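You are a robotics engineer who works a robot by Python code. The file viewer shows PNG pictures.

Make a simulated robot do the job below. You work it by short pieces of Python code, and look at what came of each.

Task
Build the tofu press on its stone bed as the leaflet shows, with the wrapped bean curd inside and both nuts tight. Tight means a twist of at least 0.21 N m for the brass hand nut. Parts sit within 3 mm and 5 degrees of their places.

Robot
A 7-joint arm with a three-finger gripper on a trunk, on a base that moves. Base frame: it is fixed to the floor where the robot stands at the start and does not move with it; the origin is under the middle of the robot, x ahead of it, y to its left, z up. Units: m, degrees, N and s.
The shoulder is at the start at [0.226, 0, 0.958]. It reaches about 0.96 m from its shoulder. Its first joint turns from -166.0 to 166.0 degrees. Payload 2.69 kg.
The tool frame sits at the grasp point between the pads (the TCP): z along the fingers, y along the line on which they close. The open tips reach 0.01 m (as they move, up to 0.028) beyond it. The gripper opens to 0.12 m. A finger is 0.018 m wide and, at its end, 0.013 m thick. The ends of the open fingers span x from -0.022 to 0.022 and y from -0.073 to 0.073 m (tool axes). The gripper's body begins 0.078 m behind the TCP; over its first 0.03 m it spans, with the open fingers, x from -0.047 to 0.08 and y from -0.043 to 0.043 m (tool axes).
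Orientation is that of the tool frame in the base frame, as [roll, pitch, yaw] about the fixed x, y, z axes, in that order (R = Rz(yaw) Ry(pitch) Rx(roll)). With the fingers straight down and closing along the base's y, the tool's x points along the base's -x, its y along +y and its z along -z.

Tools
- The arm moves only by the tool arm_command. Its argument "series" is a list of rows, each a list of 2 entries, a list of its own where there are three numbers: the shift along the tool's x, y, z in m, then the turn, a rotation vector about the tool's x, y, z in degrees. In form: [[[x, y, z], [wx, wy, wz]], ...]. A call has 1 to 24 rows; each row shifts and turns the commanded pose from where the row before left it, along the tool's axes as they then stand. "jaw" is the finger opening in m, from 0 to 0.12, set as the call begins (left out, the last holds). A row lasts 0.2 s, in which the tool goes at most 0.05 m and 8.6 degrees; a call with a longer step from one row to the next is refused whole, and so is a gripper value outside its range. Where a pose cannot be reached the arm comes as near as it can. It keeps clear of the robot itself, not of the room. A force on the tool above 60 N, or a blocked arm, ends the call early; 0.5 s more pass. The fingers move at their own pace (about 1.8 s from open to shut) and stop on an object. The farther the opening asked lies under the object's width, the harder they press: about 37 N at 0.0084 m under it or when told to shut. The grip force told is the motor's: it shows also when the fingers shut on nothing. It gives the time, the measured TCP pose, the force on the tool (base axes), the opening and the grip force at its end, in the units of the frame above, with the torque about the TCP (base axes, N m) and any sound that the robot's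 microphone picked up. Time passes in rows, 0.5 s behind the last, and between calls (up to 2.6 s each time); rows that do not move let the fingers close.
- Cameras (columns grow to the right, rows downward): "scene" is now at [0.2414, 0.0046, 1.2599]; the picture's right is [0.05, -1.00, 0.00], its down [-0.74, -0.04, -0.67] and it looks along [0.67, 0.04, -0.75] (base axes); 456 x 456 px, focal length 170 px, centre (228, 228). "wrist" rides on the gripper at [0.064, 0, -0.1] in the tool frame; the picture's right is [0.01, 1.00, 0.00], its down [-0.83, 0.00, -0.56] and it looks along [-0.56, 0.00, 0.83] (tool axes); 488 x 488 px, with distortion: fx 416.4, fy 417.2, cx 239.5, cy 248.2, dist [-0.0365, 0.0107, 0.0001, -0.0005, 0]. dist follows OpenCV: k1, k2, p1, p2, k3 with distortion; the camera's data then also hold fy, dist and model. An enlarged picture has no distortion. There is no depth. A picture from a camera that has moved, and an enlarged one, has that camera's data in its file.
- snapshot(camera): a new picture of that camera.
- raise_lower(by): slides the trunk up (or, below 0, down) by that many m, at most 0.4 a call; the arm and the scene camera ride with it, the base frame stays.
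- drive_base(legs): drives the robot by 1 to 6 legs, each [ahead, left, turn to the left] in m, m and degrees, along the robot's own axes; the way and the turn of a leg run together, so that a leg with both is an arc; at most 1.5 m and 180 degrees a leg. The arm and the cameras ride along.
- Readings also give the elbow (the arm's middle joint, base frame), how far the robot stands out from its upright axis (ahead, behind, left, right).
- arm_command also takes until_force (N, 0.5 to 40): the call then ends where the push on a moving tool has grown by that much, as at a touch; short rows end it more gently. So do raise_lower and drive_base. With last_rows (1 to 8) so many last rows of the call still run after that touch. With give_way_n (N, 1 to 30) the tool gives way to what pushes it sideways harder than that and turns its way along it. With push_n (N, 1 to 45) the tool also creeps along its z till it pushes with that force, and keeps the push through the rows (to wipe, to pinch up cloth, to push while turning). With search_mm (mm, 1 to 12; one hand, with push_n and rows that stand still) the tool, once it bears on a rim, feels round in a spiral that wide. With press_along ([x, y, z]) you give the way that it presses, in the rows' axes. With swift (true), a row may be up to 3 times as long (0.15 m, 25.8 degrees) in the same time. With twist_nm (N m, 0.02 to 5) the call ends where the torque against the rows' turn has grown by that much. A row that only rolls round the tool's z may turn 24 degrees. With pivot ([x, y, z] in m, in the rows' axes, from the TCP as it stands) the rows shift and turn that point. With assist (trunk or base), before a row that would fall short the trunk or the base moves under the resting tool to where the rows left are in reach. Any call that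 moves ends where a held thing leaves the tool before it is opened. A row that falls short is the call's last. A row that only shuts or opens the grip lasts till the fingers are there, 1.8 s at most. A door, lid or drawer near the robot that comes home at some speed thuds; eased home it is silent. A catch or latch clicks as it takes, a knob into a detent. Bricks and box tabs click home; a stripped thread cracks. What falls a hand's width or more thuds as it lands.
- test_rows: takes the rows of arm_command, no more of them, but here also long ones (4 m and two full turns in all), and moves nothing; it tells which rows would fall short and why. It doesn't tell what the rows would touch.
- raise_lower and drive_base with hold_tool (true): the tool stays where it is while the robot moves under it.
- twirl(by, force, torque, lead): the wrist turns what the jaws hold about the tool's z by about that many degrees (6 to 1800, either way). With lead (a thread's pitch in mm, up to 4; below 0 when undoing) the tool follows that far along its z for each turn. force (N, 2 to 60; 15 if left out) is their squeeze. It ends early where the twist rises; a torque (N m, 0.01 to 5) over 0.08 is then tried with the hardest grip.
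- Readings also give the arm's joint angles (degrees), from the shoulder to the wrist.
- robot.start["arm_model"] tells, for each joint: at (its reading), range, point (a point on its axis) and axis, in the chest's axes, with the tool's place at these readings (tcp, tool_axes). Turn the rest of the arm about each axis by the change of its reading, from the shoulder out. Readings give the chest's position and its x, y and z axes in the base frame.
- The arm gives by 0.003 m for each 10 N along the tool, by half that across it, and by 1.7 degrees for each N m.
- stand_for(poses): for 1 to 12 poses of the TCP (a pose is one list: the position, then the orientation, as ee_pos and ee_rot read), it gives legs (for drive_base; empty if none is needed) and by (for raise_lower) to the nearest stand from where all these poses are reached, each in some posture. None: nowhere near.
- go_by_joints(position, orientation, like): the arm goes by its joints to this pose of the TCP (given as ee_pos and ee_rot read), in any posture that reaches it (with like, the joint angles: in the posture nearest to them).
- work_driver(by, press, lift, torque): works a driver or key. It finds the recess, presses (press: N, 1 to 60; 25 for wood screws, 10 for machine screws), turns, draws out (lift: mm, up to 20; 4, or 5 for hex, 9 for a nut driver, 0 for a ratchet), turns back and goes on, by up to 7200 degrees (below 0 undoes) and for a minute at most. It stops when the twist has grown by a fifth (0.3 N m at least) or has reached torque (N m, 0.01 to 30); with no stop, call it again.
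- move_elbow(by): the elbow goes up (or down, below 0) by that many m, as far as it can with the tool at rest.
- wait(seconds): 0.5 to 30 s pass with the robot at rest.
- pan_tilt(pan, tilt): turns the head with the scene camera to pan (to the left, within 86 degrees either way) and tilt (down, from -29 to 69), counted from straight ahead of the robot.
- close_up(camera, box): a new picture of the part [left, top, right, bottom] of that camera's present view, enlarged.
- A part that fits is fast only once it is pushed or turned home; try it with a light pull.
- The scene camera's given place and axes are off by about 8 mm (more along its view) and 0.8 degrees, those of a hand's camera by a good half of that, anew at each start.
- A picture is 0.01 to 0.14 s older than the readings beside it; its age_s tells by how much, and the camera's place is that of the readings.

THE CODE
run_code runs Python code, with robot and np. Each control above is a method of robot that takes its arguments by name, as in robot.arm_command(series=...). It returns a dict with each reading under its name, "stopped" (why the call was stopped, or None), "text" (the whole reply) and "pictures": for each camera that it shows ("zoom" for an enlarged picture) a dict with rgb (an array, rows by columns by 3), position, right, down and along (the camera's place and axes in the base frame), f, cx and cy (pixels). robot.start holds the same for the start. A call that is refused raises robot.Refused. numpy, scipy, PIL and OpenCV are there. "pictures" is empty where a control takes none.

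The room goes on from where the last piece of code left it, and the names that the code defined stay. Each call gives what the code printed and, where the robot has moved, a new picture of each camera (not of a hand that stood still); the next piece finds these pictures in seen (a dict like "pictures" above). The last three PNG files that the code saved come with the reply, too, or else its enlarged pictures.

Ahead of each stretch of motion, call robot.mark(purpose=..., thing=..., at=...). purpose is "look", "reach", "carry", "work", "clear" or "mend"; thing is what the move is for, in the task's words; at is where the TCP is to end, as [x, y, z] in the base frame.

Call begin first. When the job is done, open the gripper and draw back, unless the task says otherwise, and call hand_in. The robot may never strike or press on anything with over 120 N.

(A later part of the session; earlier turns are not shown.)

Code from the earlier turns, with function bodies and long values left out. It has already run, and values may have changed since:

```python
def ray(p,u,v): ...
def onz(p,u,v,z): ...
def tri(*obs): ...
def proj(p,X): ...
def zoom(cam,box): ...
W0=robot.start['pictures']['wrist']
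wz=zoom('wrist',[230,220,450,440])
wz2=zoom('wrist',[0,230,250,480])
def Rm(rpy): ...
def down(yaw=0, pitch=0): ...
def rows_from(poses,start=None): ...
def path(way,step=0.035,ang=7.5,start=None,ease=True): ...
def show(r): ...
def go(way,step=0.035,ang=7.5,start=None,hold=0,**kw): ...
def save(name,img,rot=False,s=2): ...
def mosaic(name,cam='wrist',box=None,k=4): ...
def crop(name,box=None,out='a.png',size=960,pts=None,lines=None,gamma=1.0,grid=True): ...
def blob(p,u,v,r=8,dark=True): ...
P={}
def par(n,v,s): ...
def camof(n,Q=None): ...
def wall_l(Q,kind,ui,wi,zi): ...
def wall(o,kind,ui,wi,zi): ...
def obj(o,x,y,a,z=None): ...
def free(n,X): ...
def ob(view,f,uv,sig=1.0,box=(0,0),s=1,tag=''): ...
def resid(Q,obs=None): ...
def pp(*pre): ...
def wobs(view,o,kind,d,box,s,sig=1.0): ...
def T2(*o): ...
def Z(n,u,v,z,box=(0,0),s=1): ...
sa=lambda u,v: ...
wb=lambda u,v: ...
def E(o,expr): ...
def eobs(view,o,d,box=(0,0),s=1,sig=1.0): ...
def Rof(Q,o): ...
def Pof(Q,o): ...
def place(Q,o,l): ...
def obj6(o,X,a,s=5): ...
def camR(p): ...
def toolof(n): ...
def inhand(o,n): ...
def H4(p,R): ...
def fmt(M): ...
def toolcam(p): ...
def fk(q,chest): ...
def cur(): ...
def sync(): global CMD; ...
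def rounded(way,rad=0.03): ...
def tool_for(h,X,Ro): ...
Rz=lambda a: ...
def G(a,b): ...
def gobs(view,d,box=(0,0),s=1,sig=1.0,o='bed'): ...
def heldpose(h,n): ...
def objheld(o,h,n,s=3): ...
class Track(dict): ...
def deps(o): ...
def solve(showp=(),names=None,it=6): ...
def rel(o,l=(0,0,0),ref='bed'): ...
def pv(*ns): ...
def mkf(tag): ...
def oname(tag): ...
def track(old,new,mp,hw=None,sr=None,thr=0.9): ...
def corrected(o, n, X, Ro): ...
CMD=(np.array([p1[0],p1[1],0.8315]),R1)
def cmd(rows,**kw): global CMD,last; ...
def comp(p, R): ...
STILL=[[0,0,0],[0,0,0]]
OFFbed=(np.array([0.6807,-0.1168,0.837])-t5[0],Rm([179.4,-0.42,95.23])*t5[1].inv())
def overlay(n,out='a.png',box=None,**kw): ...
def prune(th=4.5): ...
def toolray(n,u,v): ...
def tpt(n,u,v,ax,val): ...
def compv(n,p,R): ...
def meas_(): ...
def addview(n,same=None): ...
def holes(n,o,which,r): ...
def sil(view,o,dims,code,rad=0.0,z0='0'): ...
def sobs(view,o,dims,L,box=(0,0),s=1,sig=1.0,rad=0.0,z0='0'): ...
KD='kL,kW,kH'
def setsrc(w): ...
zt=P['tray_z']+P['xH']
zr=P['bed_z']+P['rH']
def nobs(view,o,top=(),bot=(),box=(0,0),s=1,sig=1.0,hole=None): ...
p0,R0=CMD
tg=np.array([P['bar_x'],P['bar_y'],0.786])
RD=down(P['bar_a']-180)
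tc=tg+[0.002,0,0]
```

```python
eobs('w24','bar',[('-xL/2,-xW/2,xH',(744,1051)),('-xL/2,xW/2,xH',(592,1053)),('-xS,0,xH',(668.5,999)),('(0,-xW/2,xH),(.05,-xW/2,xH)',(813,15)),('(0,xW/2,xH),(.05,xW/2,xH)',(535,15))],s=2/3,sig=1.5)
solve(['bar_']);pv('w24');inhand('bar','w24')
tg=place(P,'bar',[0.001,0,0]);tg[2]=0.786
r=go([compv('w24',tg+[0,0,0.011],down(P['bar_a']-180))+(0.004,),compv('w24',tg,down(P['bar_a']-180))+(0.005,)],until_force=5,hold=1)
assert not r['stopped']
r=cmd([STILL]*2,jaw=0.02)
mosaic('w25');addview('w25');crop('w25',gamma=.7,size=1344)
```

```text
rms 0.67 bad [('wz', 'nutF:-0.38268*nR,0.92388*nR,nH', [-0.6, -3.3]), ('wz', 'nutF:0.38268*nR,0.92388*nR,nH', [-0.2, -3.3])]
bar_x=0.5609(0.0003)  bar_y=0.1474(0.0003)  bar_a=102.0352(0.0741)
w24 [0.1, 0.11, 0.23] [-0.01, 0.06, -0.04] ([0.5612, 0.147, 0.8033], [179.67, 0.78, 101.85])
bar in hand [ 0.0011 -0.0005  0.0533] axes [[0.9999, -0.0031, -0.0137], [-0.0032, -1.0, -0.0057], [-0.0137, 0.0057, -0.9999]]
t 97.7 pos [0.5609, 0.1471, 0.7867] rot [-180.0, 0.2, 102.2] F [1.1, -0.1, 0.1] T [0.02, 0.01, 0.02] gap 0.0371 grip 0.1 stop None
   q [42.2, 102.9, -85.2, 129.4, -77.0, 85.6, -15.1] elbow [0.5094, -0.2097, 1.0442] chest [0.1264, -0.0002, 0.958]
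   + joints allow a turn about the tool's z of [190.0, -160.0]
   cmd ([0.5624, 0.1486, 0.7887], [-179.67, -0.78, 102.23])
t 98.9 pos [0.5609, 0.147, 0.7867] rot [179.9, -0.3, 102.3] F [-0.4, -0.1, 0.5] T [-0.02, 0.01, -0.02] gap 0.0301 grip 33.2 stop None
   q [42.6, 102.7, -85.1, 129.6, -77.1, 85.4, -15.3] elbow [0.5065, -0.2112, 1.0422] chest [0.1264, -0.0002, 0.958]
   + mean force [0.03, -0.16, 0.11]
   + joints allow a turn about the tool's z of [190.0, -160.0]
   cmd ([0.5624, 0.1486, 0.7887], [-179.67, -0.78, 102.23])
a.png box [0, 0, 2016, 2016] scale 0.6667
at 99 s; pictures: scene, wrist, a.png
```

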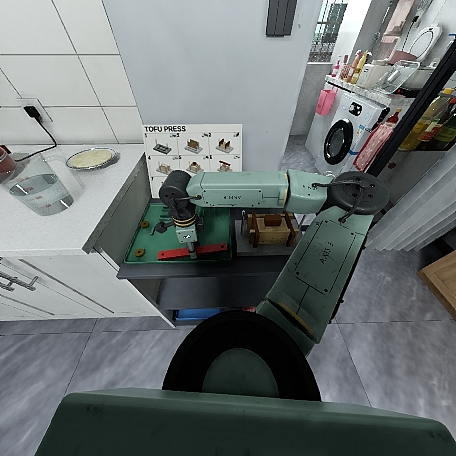

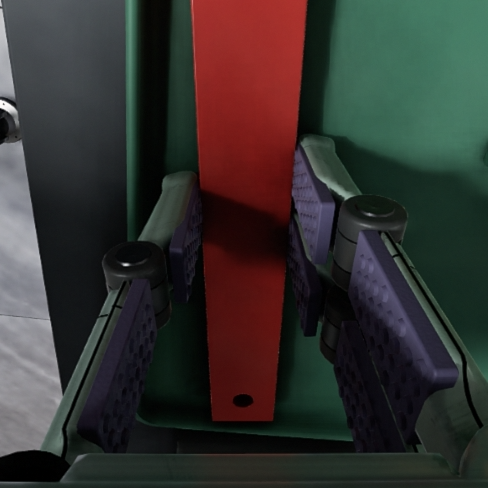

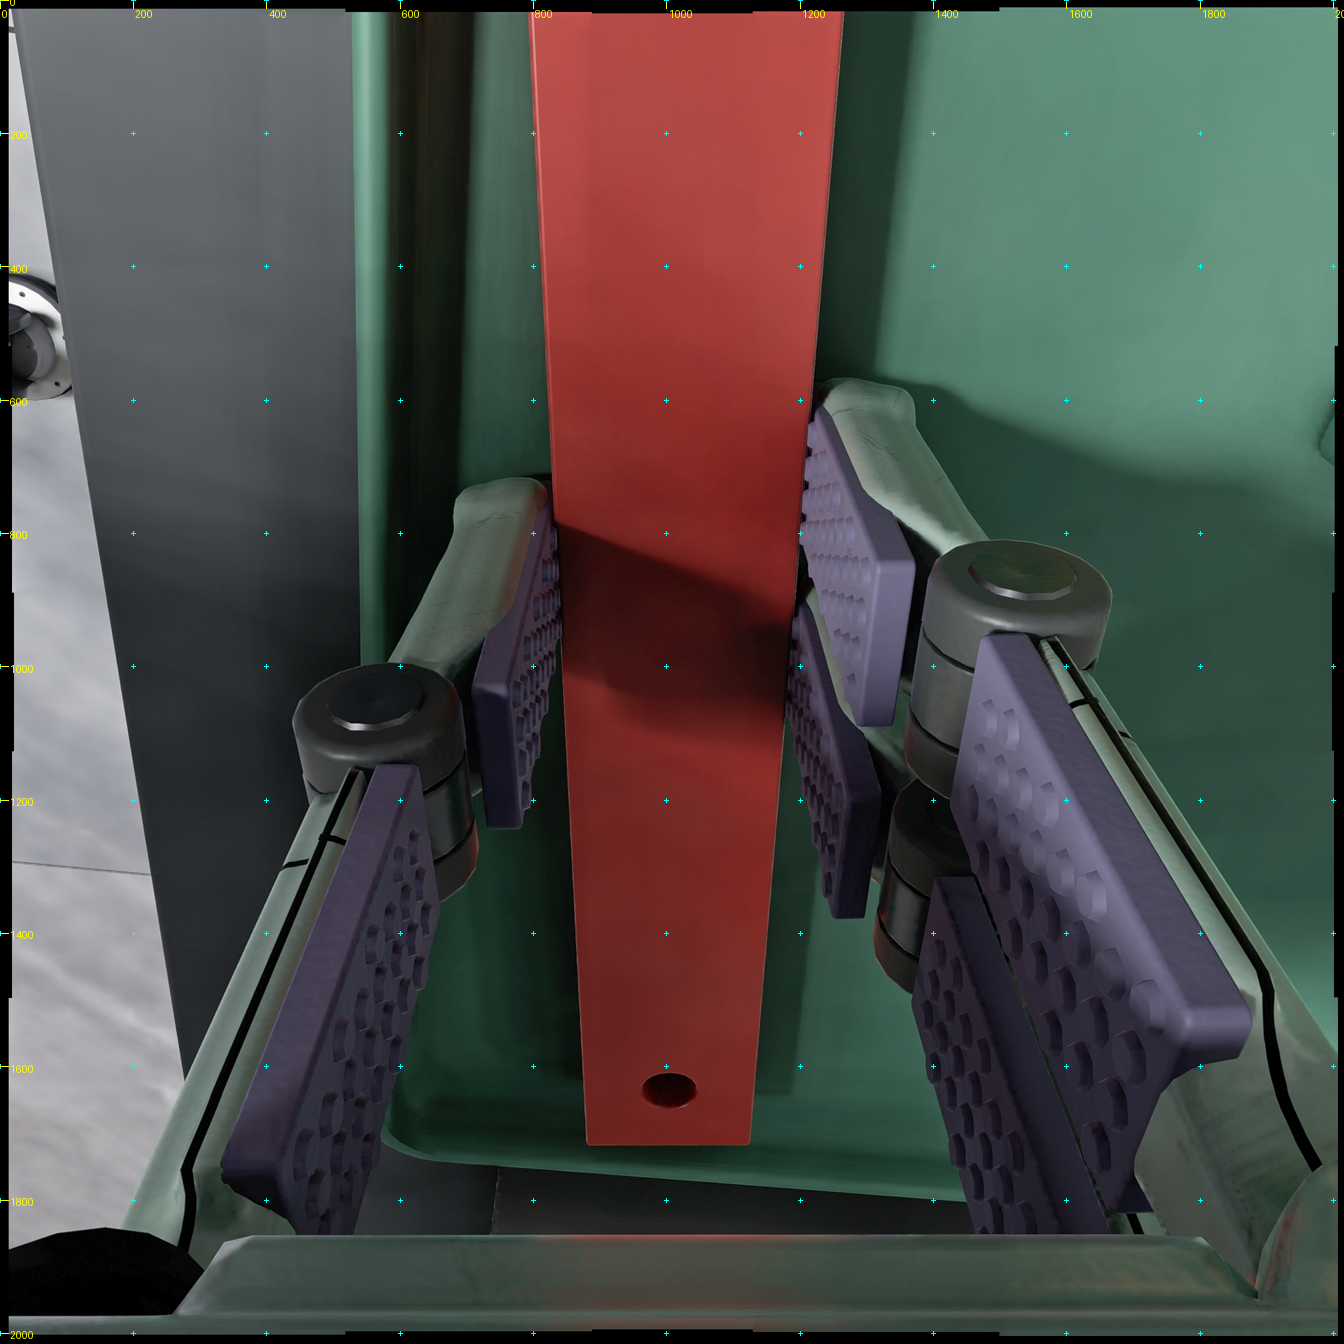

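```python
obj6('bar25',Pof(P,'bar'),P['bar_a'],0.2);par('bar25_z',P['tray_z'],0.0003)
LB=[('-xL/2,-xW/2,xH',(750,1145)),('-xL/2,xW/2,xH',(586,1145)),('-xS,0,xH',(669.5,1090.5)),('(0,-xW/2,xH),(.05,-xW/2,xH)',(844,15)),('(0,xW/2,xH),(.05,xW/2,xH)',(528,15))]
eobs('w25','bar25',LB,s=2/3,sig=1.5);solve();hX=inhand('bar25','w25')
pt,Rt=tool_for(hX,place(P,'bed',[0,0,P['rH']+0.007]),Rz(P['bed_a']))
robot.mark(purpose='carry',thing='red cross bar',at=(pt-[0,0,0.039]).tolist())
pt=pt+[0.0027,0,-0.0005];Rt=OFFbed[1]*Rt;p0,R0=CMD
way=rounded([([p0[0],p0[1],0.81],R0,0.015),([p0[0]+0.01,p0[1],0.962],R0,0.032),([pt[0],pt[1],0.962],Rt,0.035),(pt,Rt,0.012)],[0.008,0.04,0.015])
tr=robot.test_rows(series=rows_from(path(way)))['text'];print(tr);assert 'every row' in tr
r=go(way,hold=1)
mosaic('w26');addview('w26');mosaic('s26','scene',[235,185,325,265],6);addview('s26')
crop('w26',gamma=.7,size=1344);crop('s26',out='b.png',gamma=.8,size=1350)
```

```text
rms 0.66 bad [('wz', 'nutF:-0.38268*nR,0.92388*nR,nH', [-0.6, -3.3]), ('wz', 'nutF:0.38268*nR,0.92388*nR,nH', [-0.2, -3.3])]
bar25 in hand [0.0001 0.0001 0.0359] axes [[1.0, 0.003, 0.0063], [0.003, -1.0, -0.0009], [0.0063, 0.0009, -1.0]]
every row is in reach
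t 102.7 pos [0.6421, -0.1216, 0.9307] rot [-179.9, -0.1, 95.3] F [0.2, -0.3, -0.8] T [0.0, -0.03, 0.04] gap 0.0301 grip 32.9 stop None
   q [73.2, 105.7, -69.7, 107.8, -68.0, 103.7, -55.2] elbow [0.3555, -0.3178, 1.0669] chest [0.126, 0.0003, 0.9595]
   + joints allow a turn about the tool's z of [70.0, -120.0]
   cmd ([0.6454, -0.1202, 0.9307], [-179.6, -0.83, 95.22])
a.png box [0, 0, 2016, 2016] scale 0.6667
b.png box [0, 0, 540, 480] scale 2.5
at 103 s; pictures: scene, wrist, a.png, b.png
```

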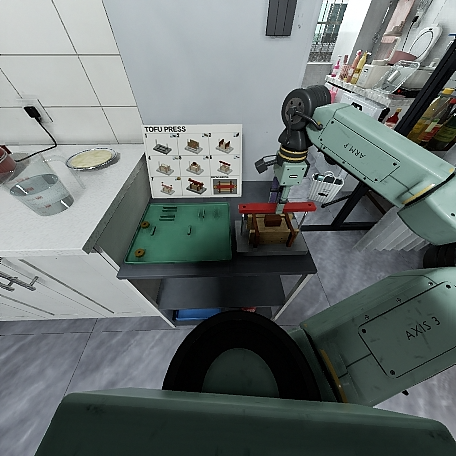

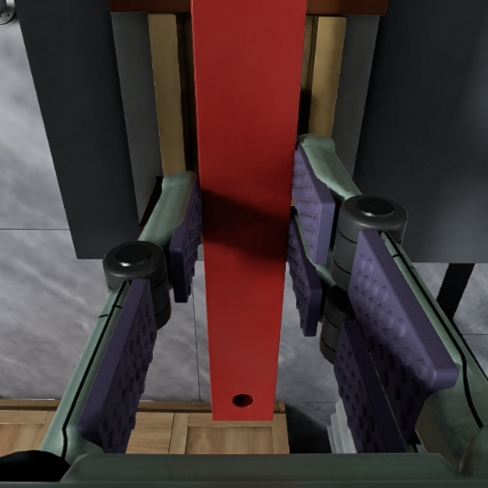

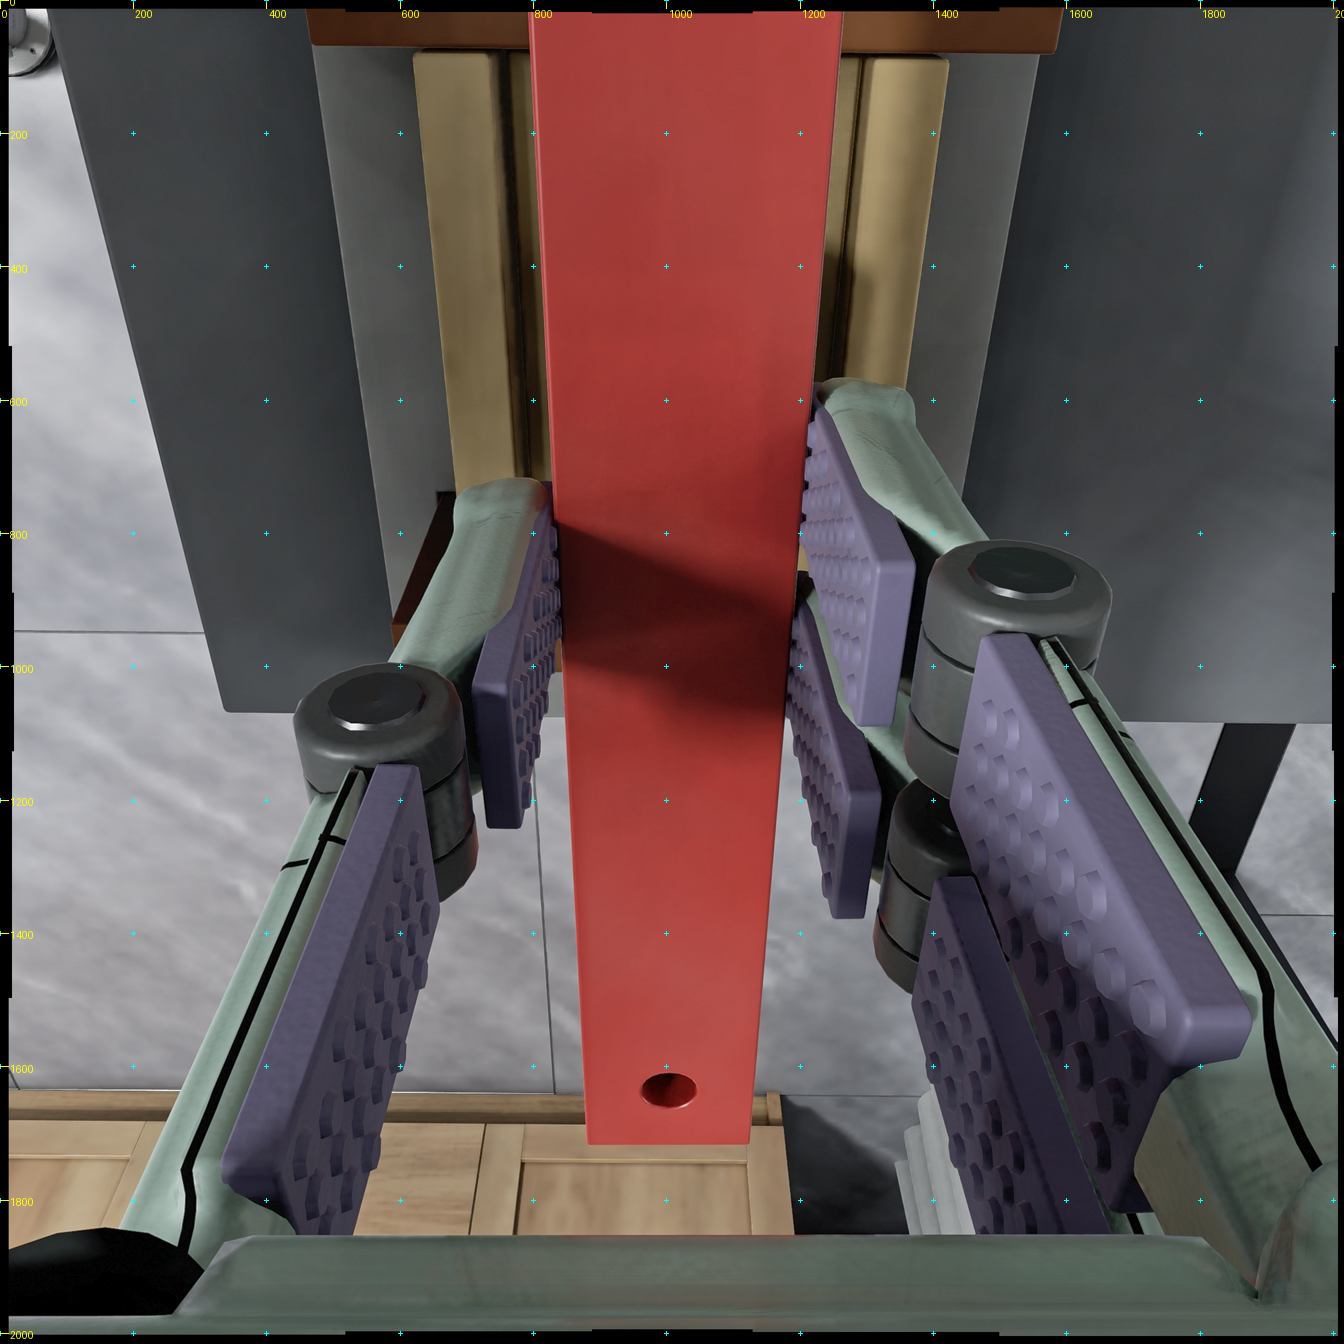

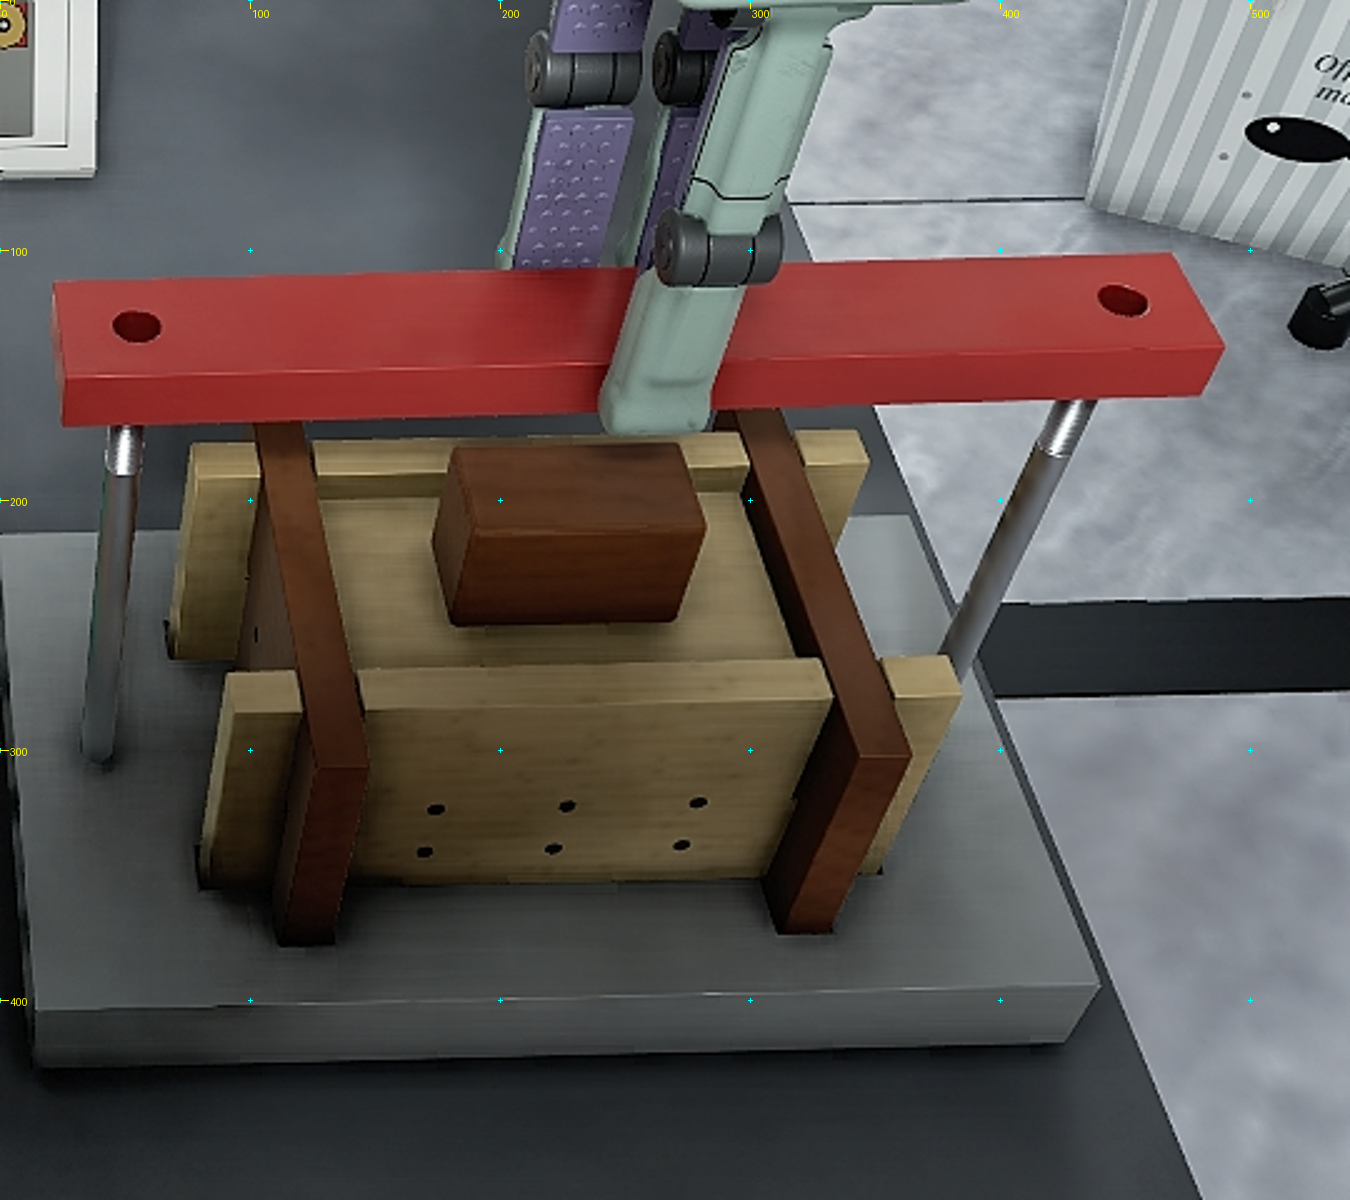

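```python
objheld('bar26',hX,'w26',0.5)
eobs('w26','bar26',[('-xL/2,-xW/2,xH',(749.5,1144.5)),('-xL/2,xW/2,xH',(586.5,1144.5)),('-xS,0,xH',(669,1090.5)),('(0,-xW/2,xH),(.05,-xW/2,xH)',(843,15)),('(0,xW/2,xH),(.05,xW/2,xH)',(528,15))],s=2/3,sig=1.5)
wobs('w26','Cf','e',{(-3,-1,2):(310,44),(3,-1,2):(1056,55)},(0,0),2/3,1.5)
wobs('w26','Bg','l',{(1,1,2):(412,53),(1,-1,2):(488,54)},(0,0),2/3,1.5);wobs('w26','Af','l',{(1,1,2):(874,58),(1,-1,2):(950,59)},(0,0),2/3,1.5)
eobs('w26','bed',[(G('-0','+2'),(434,492)),('(0,bW/2,0),(.05,bW/2,0)',(313,50)),('(0,bW/2,0),(.05,bW/2,0)',(392,610)),('(0,-bW/2,0),(.05,-bW/2,0)',(1039,60)),('(0,-bW/2,0),(.05,-bW/2,0)',(961,500))],s=2/3,sig=1.5)
eobs('s26','bar26',{'xL/2,-xW/2,xH':(53,282),'xL/2,xW/2,xH':(65,377),'-xL/2,-xW/2,xH':(1172,252),'-xL/2,xW/2,xH':(1226,345),'xS,0,xH':(137,326),'-xS,0,xH':(1123,301),'xL/2,xW/2,0':(62,427),'-xL/2,xW/2,0':(1202,395)},(0,0),2.5,.6)
obj('lidf',P['bed_x'],P['bed_y'],P['bed_a'],P['bed_z']+P['cH']);par('lidf_z',P['bed_z']+P['cH'],0.0004)
sobs('s26','lidf',KD,[('0-+',(480,447),(660,442)),('0+-',(480,626),(660,622)),('-0+',(695,483)),('+0-',(441,585))],(0,0),2.5,.6,0.0018,'pH')
track('s15','s26',{'bed':'bed','Af':'Af','Bg':'Bg','Df':'Df'});solve();prune();solve()
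hX=inhand('bar26','w26');d,rv=rel('bar26',(0,0,P['rH']));pv('w26');rel('lidf')
```

```text
tracked s15 s26 17 of 31
rms 0.66 bad [('wz', 'nutF:-0.38268*nR,0.92388*nR,nH', [-0.6, -3.3]), ('wz', 'nutF:0.38268*nR,0.92388*nR,nH', [-0.2, -3.3])]
pruned 0
rms 0.66 bad [('wz', 'nutF:-0.38268*nR,0.92388*nR,nH', [-0.6, -3.3]), ('wz', 'nutF:0.38268*nR,0.92388*nR,nH', [-0.2, -3.3])]
bar26 in hand [-0.0005 -0.      0.0364] axes [[1.0, 0.0028, 0.0059], [0.0028, -1.0, -0.0043], [0.0059, 0.0043, -1.0]]
bar26 rel mm [-0.09  0.54  6.77] deg [0.45 0.19 0.38]
w26 [0.08, -0.13, -1.05] [0.01, 0.04, 0.01] ([0.6423, -0.1196, 0.9314], [-179.79, -0.15, 95.3])
lidf rel mm [-0.55 -2.28 44.14] deg [0.   0.   0.27]
at 103 s; pictures: none, as the robot has not moved
```

```python
p1,R1=corrected('bar26','w26',place(P,'bed',[0,0,P['rH']+0.002]),Rz(P['bed_a']))
dz=P['rH']+0.002-(P['cH']+P['pH']+P['kH'])
r=go([(p1,R1,0.002),(p1-[0,0,0.007],R1,0.002),(p1-[0,0,dz-0.004],R1,0.005),(p1-[0,0,dz+0.0005],R1,0.002)],until_force=6,hold=1)
print(dz)
mosaic('w27');addview('w27');mosaic('s27','scene',[235,185,325,265],6);addview('s27')
crop('w27',gamma=.7,size=1344);crop('s27',out='b.png',gamma=.8,size=1350)
```

```text
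t 106.0 pos [0.6429, -0.1203, 0.8952] rot [179.7, -0.2, 94.9] F [0.0, -0.2, 0.1] T [0.04, 0.07, 0.04] gap 0.0301 grip 33.7 stop stopped in row 14: the force on the tool changed by as much as was asked; the commanded pose now lies on the row's line, as far along as the tool got
   q [74.1, 103.0, -72.6, 111.1, -71.3, 100.6, -54.0] elbow [0.3539, -0.3247, 1.052] chest [0.1259, 0.0003, 0.9595]
   + joints allow a turn about the tool's z of [100.0, -120.0]
   + stopped in row 14 the force on the tool changed by as much as was asked; the commanded pose now lies on the row's line, as far along as the tool got
   cmd ([0.6456, -0.1202, 0.8952], [179.95, -1.02, 94.85])
0.03422814314602421
a.png box [0, 0, 2016, 2016] scale 0.6667
b.png box [0, 0, 540, 480] scale 2.5
at 106 s; pictures: scene, wrist, a.png, b.png
```

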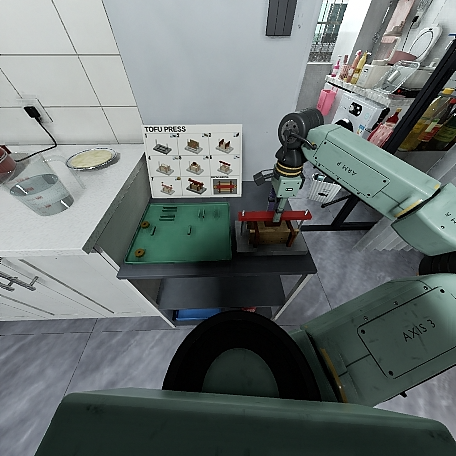

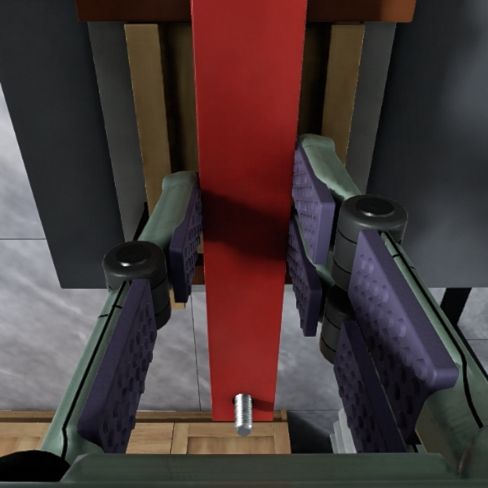

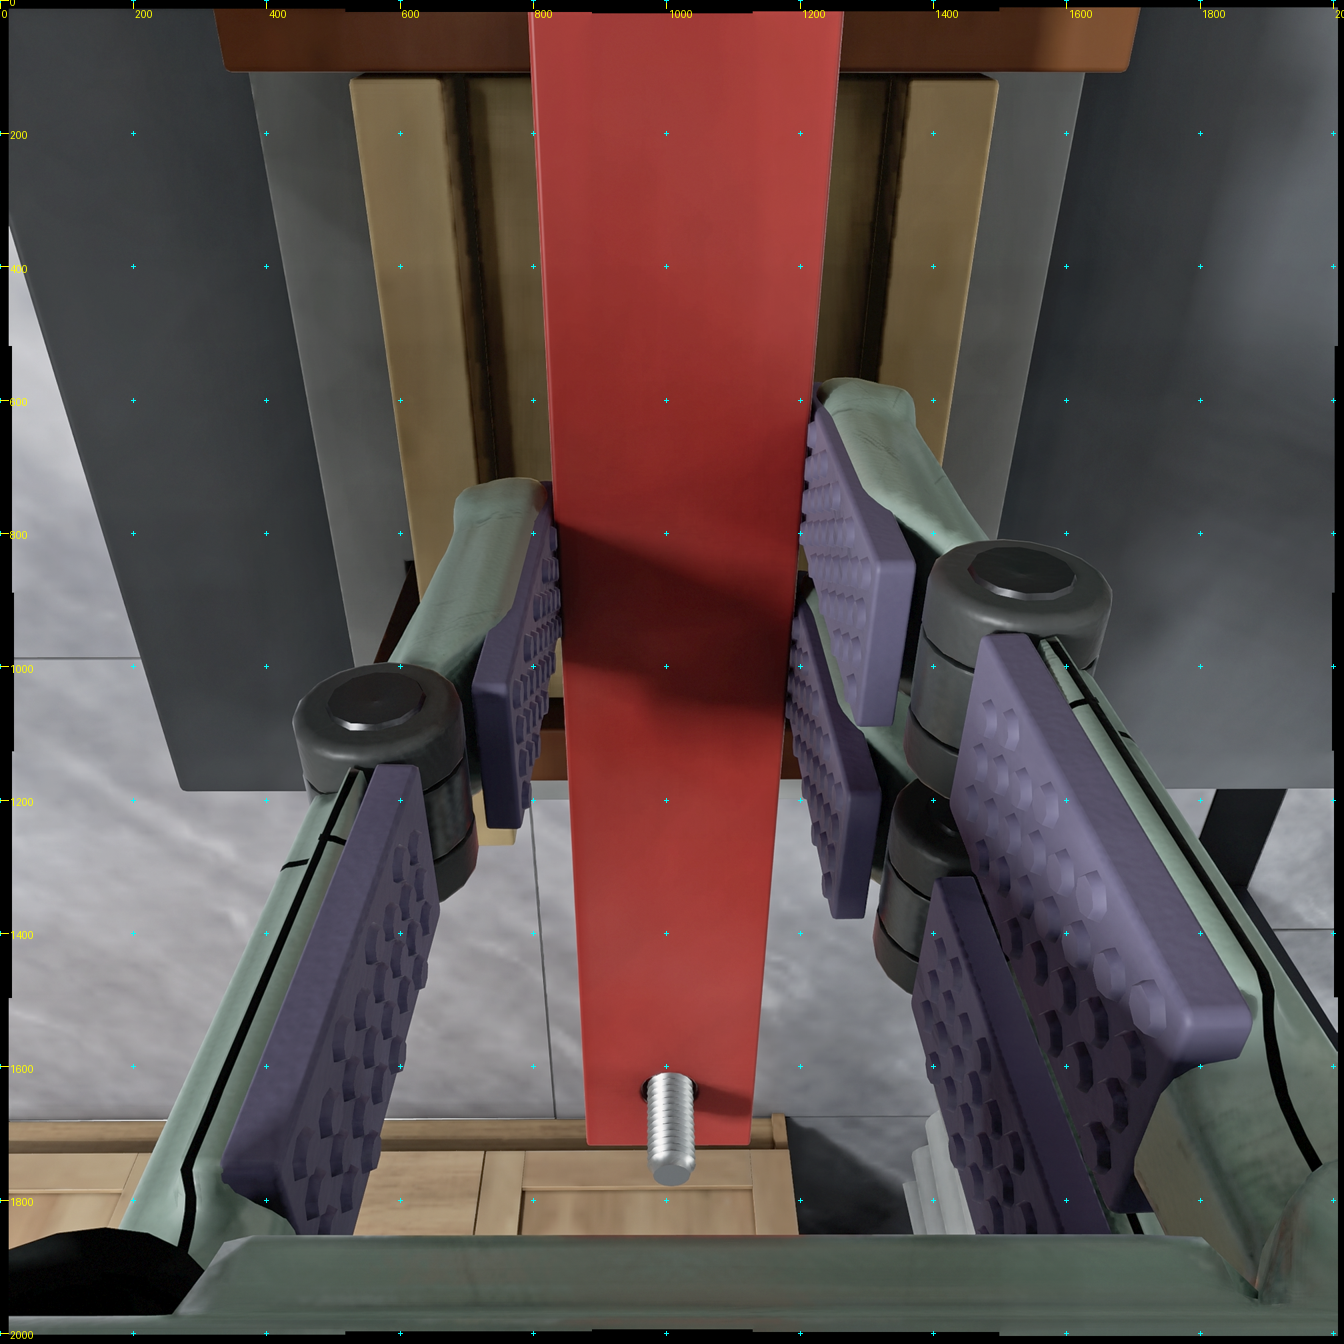

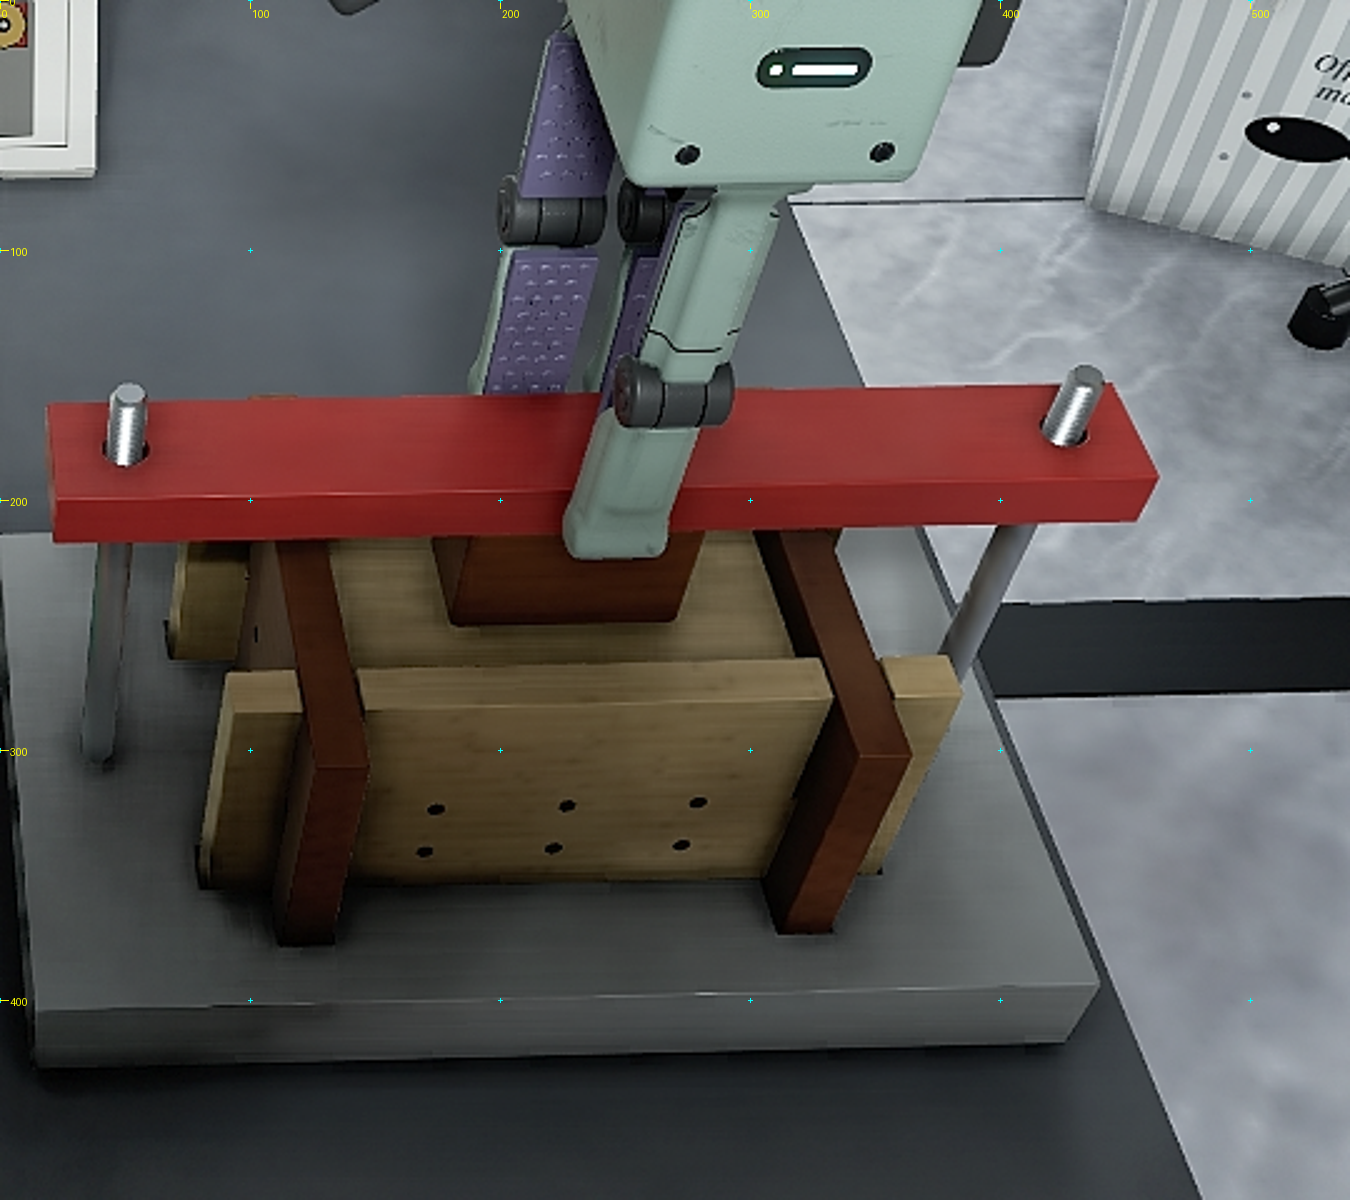

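```python
print(onz(W0,280+297/4,20+345/4,0),onz(W0,280+288/4,20+580/4,0))
robot.mark(purpose='clear',thing='red cross bar',at=CMD[0].tolist())
r=cmd([STILL]*2,jaw=0.044)
p0,R0=CMD;tg=np.array([P['nutN_x'],P['nutN_y'],0.786]);RD=down(P['nutN_a']-45)
robot.mark(purpose='reach',thing='first brass hand nut',at=tg.tolist())
r=go(rounded([([p0[0],p0[1],0.952],R0,0.025),([0.59,0.12,0.952],down(-45),0.042),([tg[0],tg[1]-0.002,0.93],RD,0.04),([tg[0],tg[1],0.875],RD,0.02)],[0.022,0.04,0.025]),hold=1)
mosaic('w28');addview('w28');crop('w28',gamma=.8,size=1344)
mosaic('s28','scene',[70,170,190,290],5);addview('s28');crop('s28',out='b.png',gamma=.9,size=1200)
```

```text
[0.60319496 0.48709337 0.        ] [0.76539298 0.50561126 0.        ]
t 107.0 pos [0.6429, -0.1203, 0.8952] rot [179.7, -0.2, 94.9] F [0.5, -0.2, -0.1] T [0.06, 0.04, -0.03] gap 0.0443 grip 0.0 stop None
   q [74.1, 103.0, -72.6, 111.2, -71.3, 100.6, -54.0] elbow [0.3539, -0.3247, 1.052] chest [0.1259, 0.0003, 0.9596]
   + mean force [-0.13, -0.07, 0.24]
   + joints allow a turn about the tool's z of [100.0, -120.0]
   cmd ([0.6456, -0.1202, 0.8952], [179.95, -1.02, 94.85])
t 110.8 pos [0.5407, 0.3312, 0.8688] rot [-179.6, 0.3, 169.1] F [-0.9, 0.2, -0.4] T [-0.01, 0.01, 0.0] gap 0.0443 grip 0.1 stop None
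   q [10.3, 108.6, -81.3, 108.0, -69.9, 92.7, -69.7] elbow [0.566, -0.0278, 1.0806] chest [0.1259, 0.0003, 0.9596]
   + joints allow a turn about the tool's z of [240.0, -100.0]
   cmd ([0.5443, 0.331, 0.875], [180.0, 0.0, 169.11])
a.png box [0, 0, 2016, 2016] scale 0.6667
b.png box [0, 0, 600, 600] scale 2.0
at 111 s; pictures: scene, wrist, a.png, b.png
```

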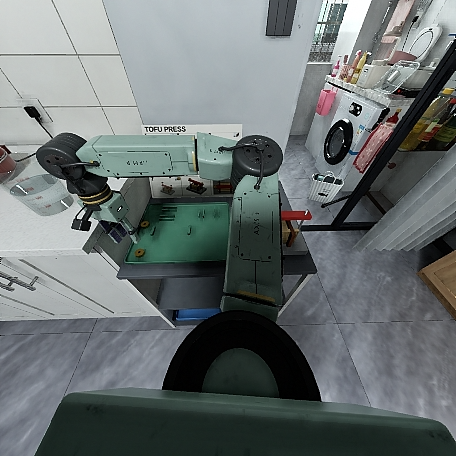

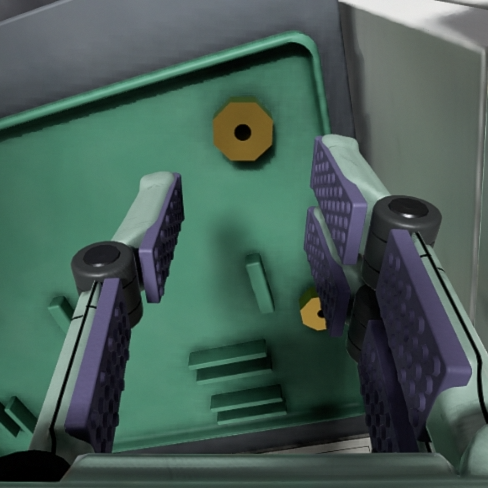

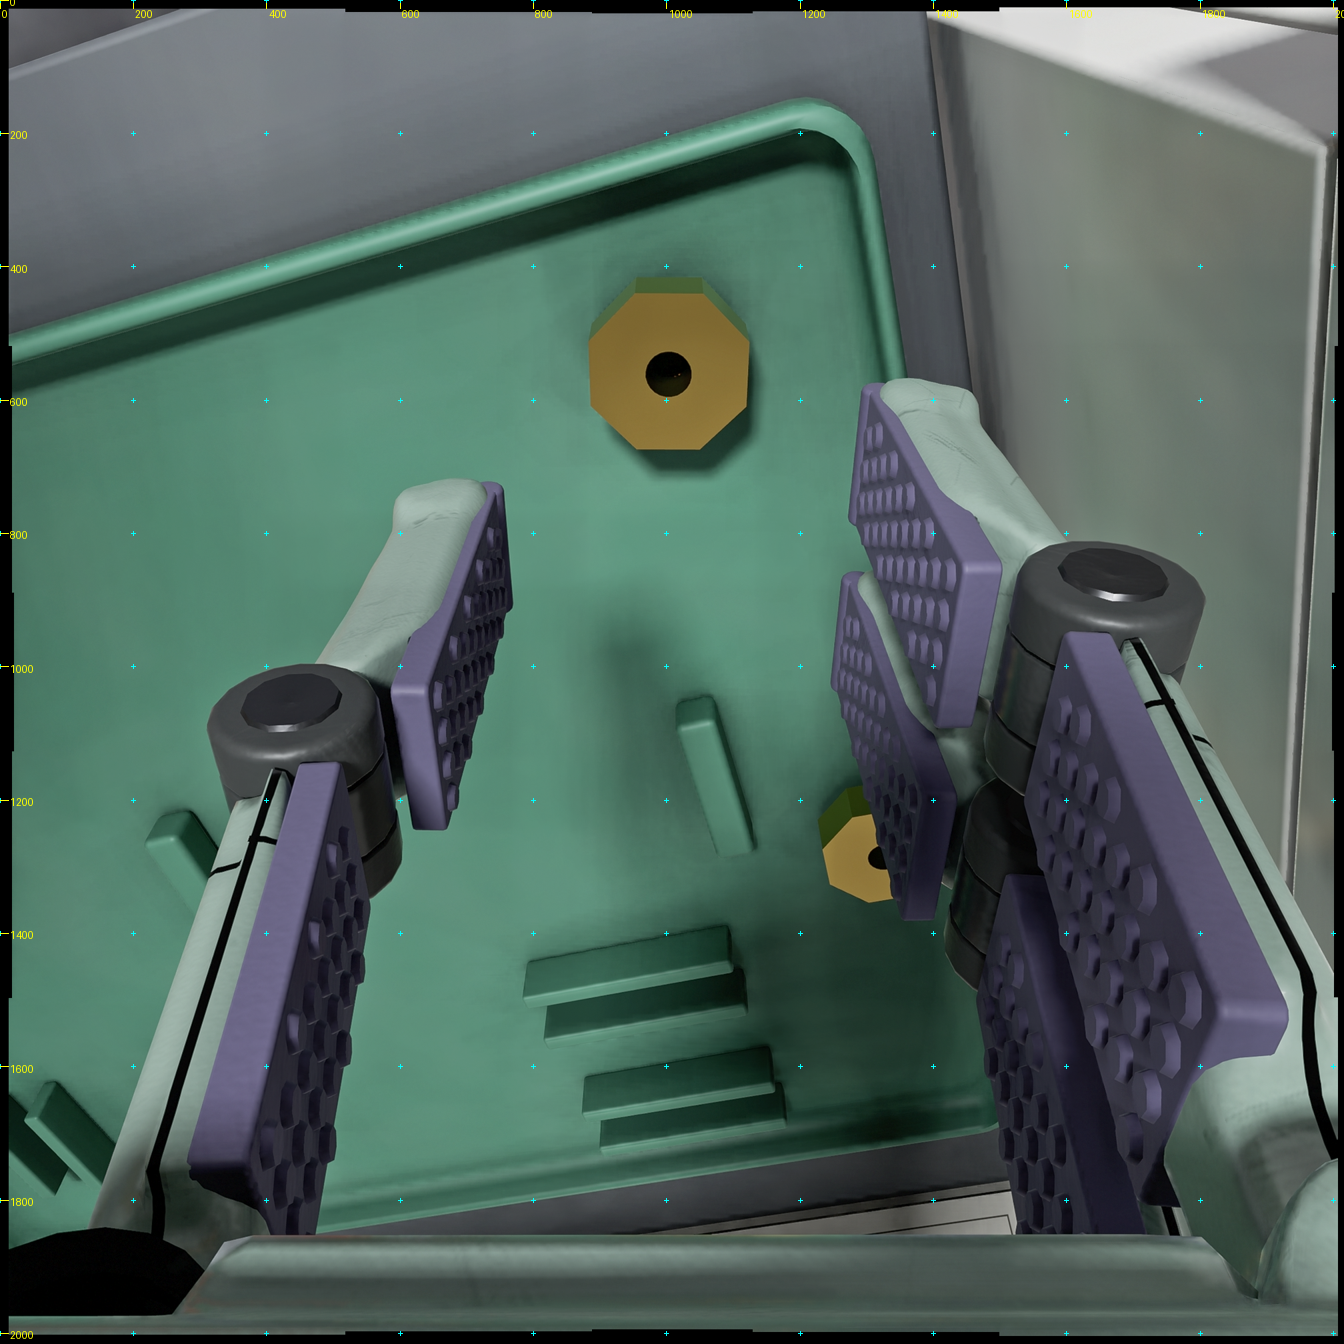

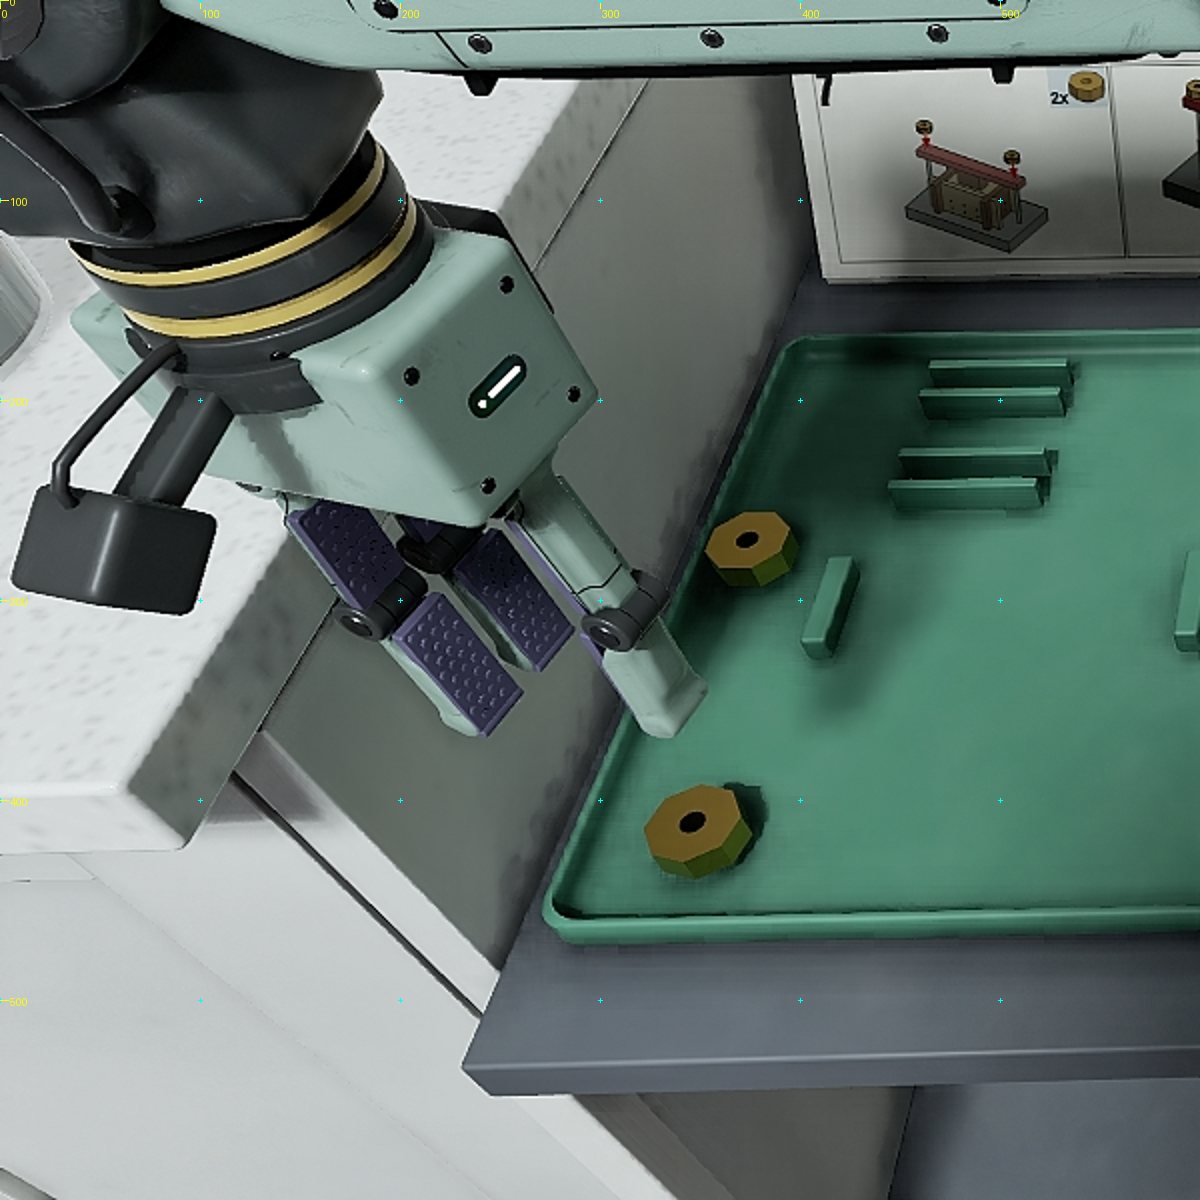

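```python
nobs('w28','nutN',[(636,293),(703,293),(750,341),(747,406),(700,450),(636,449),(591,405),(588,340)],[(637,277),(702,277)],(0,0),2/3,1.2,(668.5,374))
nobs('w28','nutF',[(822,848),(829,884),(869,903)],[],(0,0),2/3,1.5)
nobs('s28','nutN',hole=(692,821.5),s=2,sig=.5);nobs('s28','nutF',hole=(748,540),s=2,sig=.5)
solve(['nutN_','nutF_','nR','nH']);pv('w28');inhand('nutN','w28')
cc=T2(('w28',1322*1.5,152*1.5),('s28',130.5,365));print(cc)
nrm=np.array([-np.sin(np.radians(4.55)),np.cos(np.radians(4.55)),0]);dc=cc[0]@nrm
print('cab plane',dc,'near nut',dc-Pof(P,'nutN')@nrm,'far nut',dc-Pof(P,'nutF')@nrm)
def onpl(n,u,v,nr,d):
    o,r=ray(camof(n),u,v);return (o+r*(d-o@nr)/(r@nr)).round(4)
for uv in ((127,790),(186,845),(580,80),(648,80)): print(uv,onpl('s28',uv[0]/2,uv[1]/2,nrm,dc))
for uv in ((1285,870),(1294,880),(1335,230),(930,15)): print(uv,onpl('w28',uv[0]*1.5,uv[1]*1.5,nrm,dc))
print('vertical edge',onpl('s28',250,485,nrm,dc))
```

```text
rms 0.66 bad []
nutN_x=0.5440(0.0004)  nutN_y=0.3308(0.0004)  nutN_a=34.1875(0.1575)
nutF_x=0.6741(0.0004)  nutF_y=0.3620(0.0004)  nutF_a=2.9338(0.1746)
nR=0.0161(0.0000)
nH=0.0119(0.0001)
w28 [0.91, 0.4, 1.33] [0.1, 0.1, -0.07] ([0.5413, 0.3323, 0.8684], [-179.58, 0.24, 169.23])
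nutN in hand [-0.0024 -0.0002  0.1184] axes [[-0.7076, 0.7066, -0.0022], [0.7066, 0.7076, -0.0081], [-0.0042, -0.0073, -1.0]]
(array([0.499 , 0.3915, 0.871 ]), [0.0006, 0.0006])
cab plane 0.35068099106133743 near nut 0.06411297501976587 far nut 0.04332320795917549
(127, 790) [0.4602 0.3884 0.8978]
(186, 845) [0.4598 0.3884 0.8731]
(580, 80) [0.7768 0.4136 0.9012]
(648, 80) [0.8195 0.417  0.8742]
(1285, 870) [0.5791 0.3979 0.8711]
(1294, 880) [0.5785 0.3978 0.8733]
(1335, 230) [0.5052 0.392  0.8728]
(930, 15) [0.4993 0.3915 0.7106]
vertical edge [0.5001 0.3916 0.7322]
at 111 s; pictures: none, as the robot has not moved
```

```python
fw=np.array([nrm[1],-nrm[0],0])
for z in (0.752,0.755,0.758,0.761): print(z,Z('w28',400,242,z,s=2/3)@fw,Z('s28',900,913,z,s=2)@fw,'outer',Z('w28',400,214,z,s=2/3)@fw,'side in/out',Z('w28',886,350,z,s=2/3)@nrm-Pof(P,'nutF')@nrm,Z('w28',903,350,z,s=2/3)@nrm-Pof(P,'nutF')@nrm)
AX=np.array([-0.0009,0,0])  # finger centre line in the fitted tool frame
RD=down(P['nutN_a']-45);tg=Pof(P,'nutN')-RD.apply(AX);tg[2]=0.785
r=go([compv('w28',tg+[0,0,0.022],RD)],step=0.016,hold=1)
mosaic('w29',box=[120,60,370,310]);addview('w29');crop('w29',gamma=.8,size=1064)
```

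```text
0.752 0.5348529916344634 0.536752683108314 outer 0.5303864821607496 side in/out 0.020321439871501312 0.023563442450059757
0.755 0.5344180306238178 0.5349469800263525 outer 0.5299515211501042 side in/out 0.020002029517469322 0.023144347247461172
0.758 0.5338833847646057 0.5332409617929579 outer 0.5295165601394586 side in/out 0.019690552067460787 0.022832869797452637
0.761 0.5334484237539602 0.531427325806973 outer 0.5291812839773798 side in/out 0.019371141713428908 0.022413774594854052
t 112.3 pos [0.5441, 0.3284, 0.8088] rot [179.9, 0.3, 169.1] F [0.0, 0.7, 0.1] T [0.01, 0.04, 0.01] gap 0.0443 grip 0.0 stop None
   q [11.0, 104.3, -87.0, 111.4, -75.9, 87.6, -68.6] elbow [0.5735, -0.034, 1.051] chest [0.1259, 0.0003, 0.9596]
   + joints allow a turn about the tool's z of [240.0, -100.0]
   cmd ([0.5461, 0.3296, 0.8136], [179.58, -0.24, 169.07])
a.png box [0, 0, 1064, 1064] scale 1.0
at 112 s; pictures: scene, wrist, a.png
```

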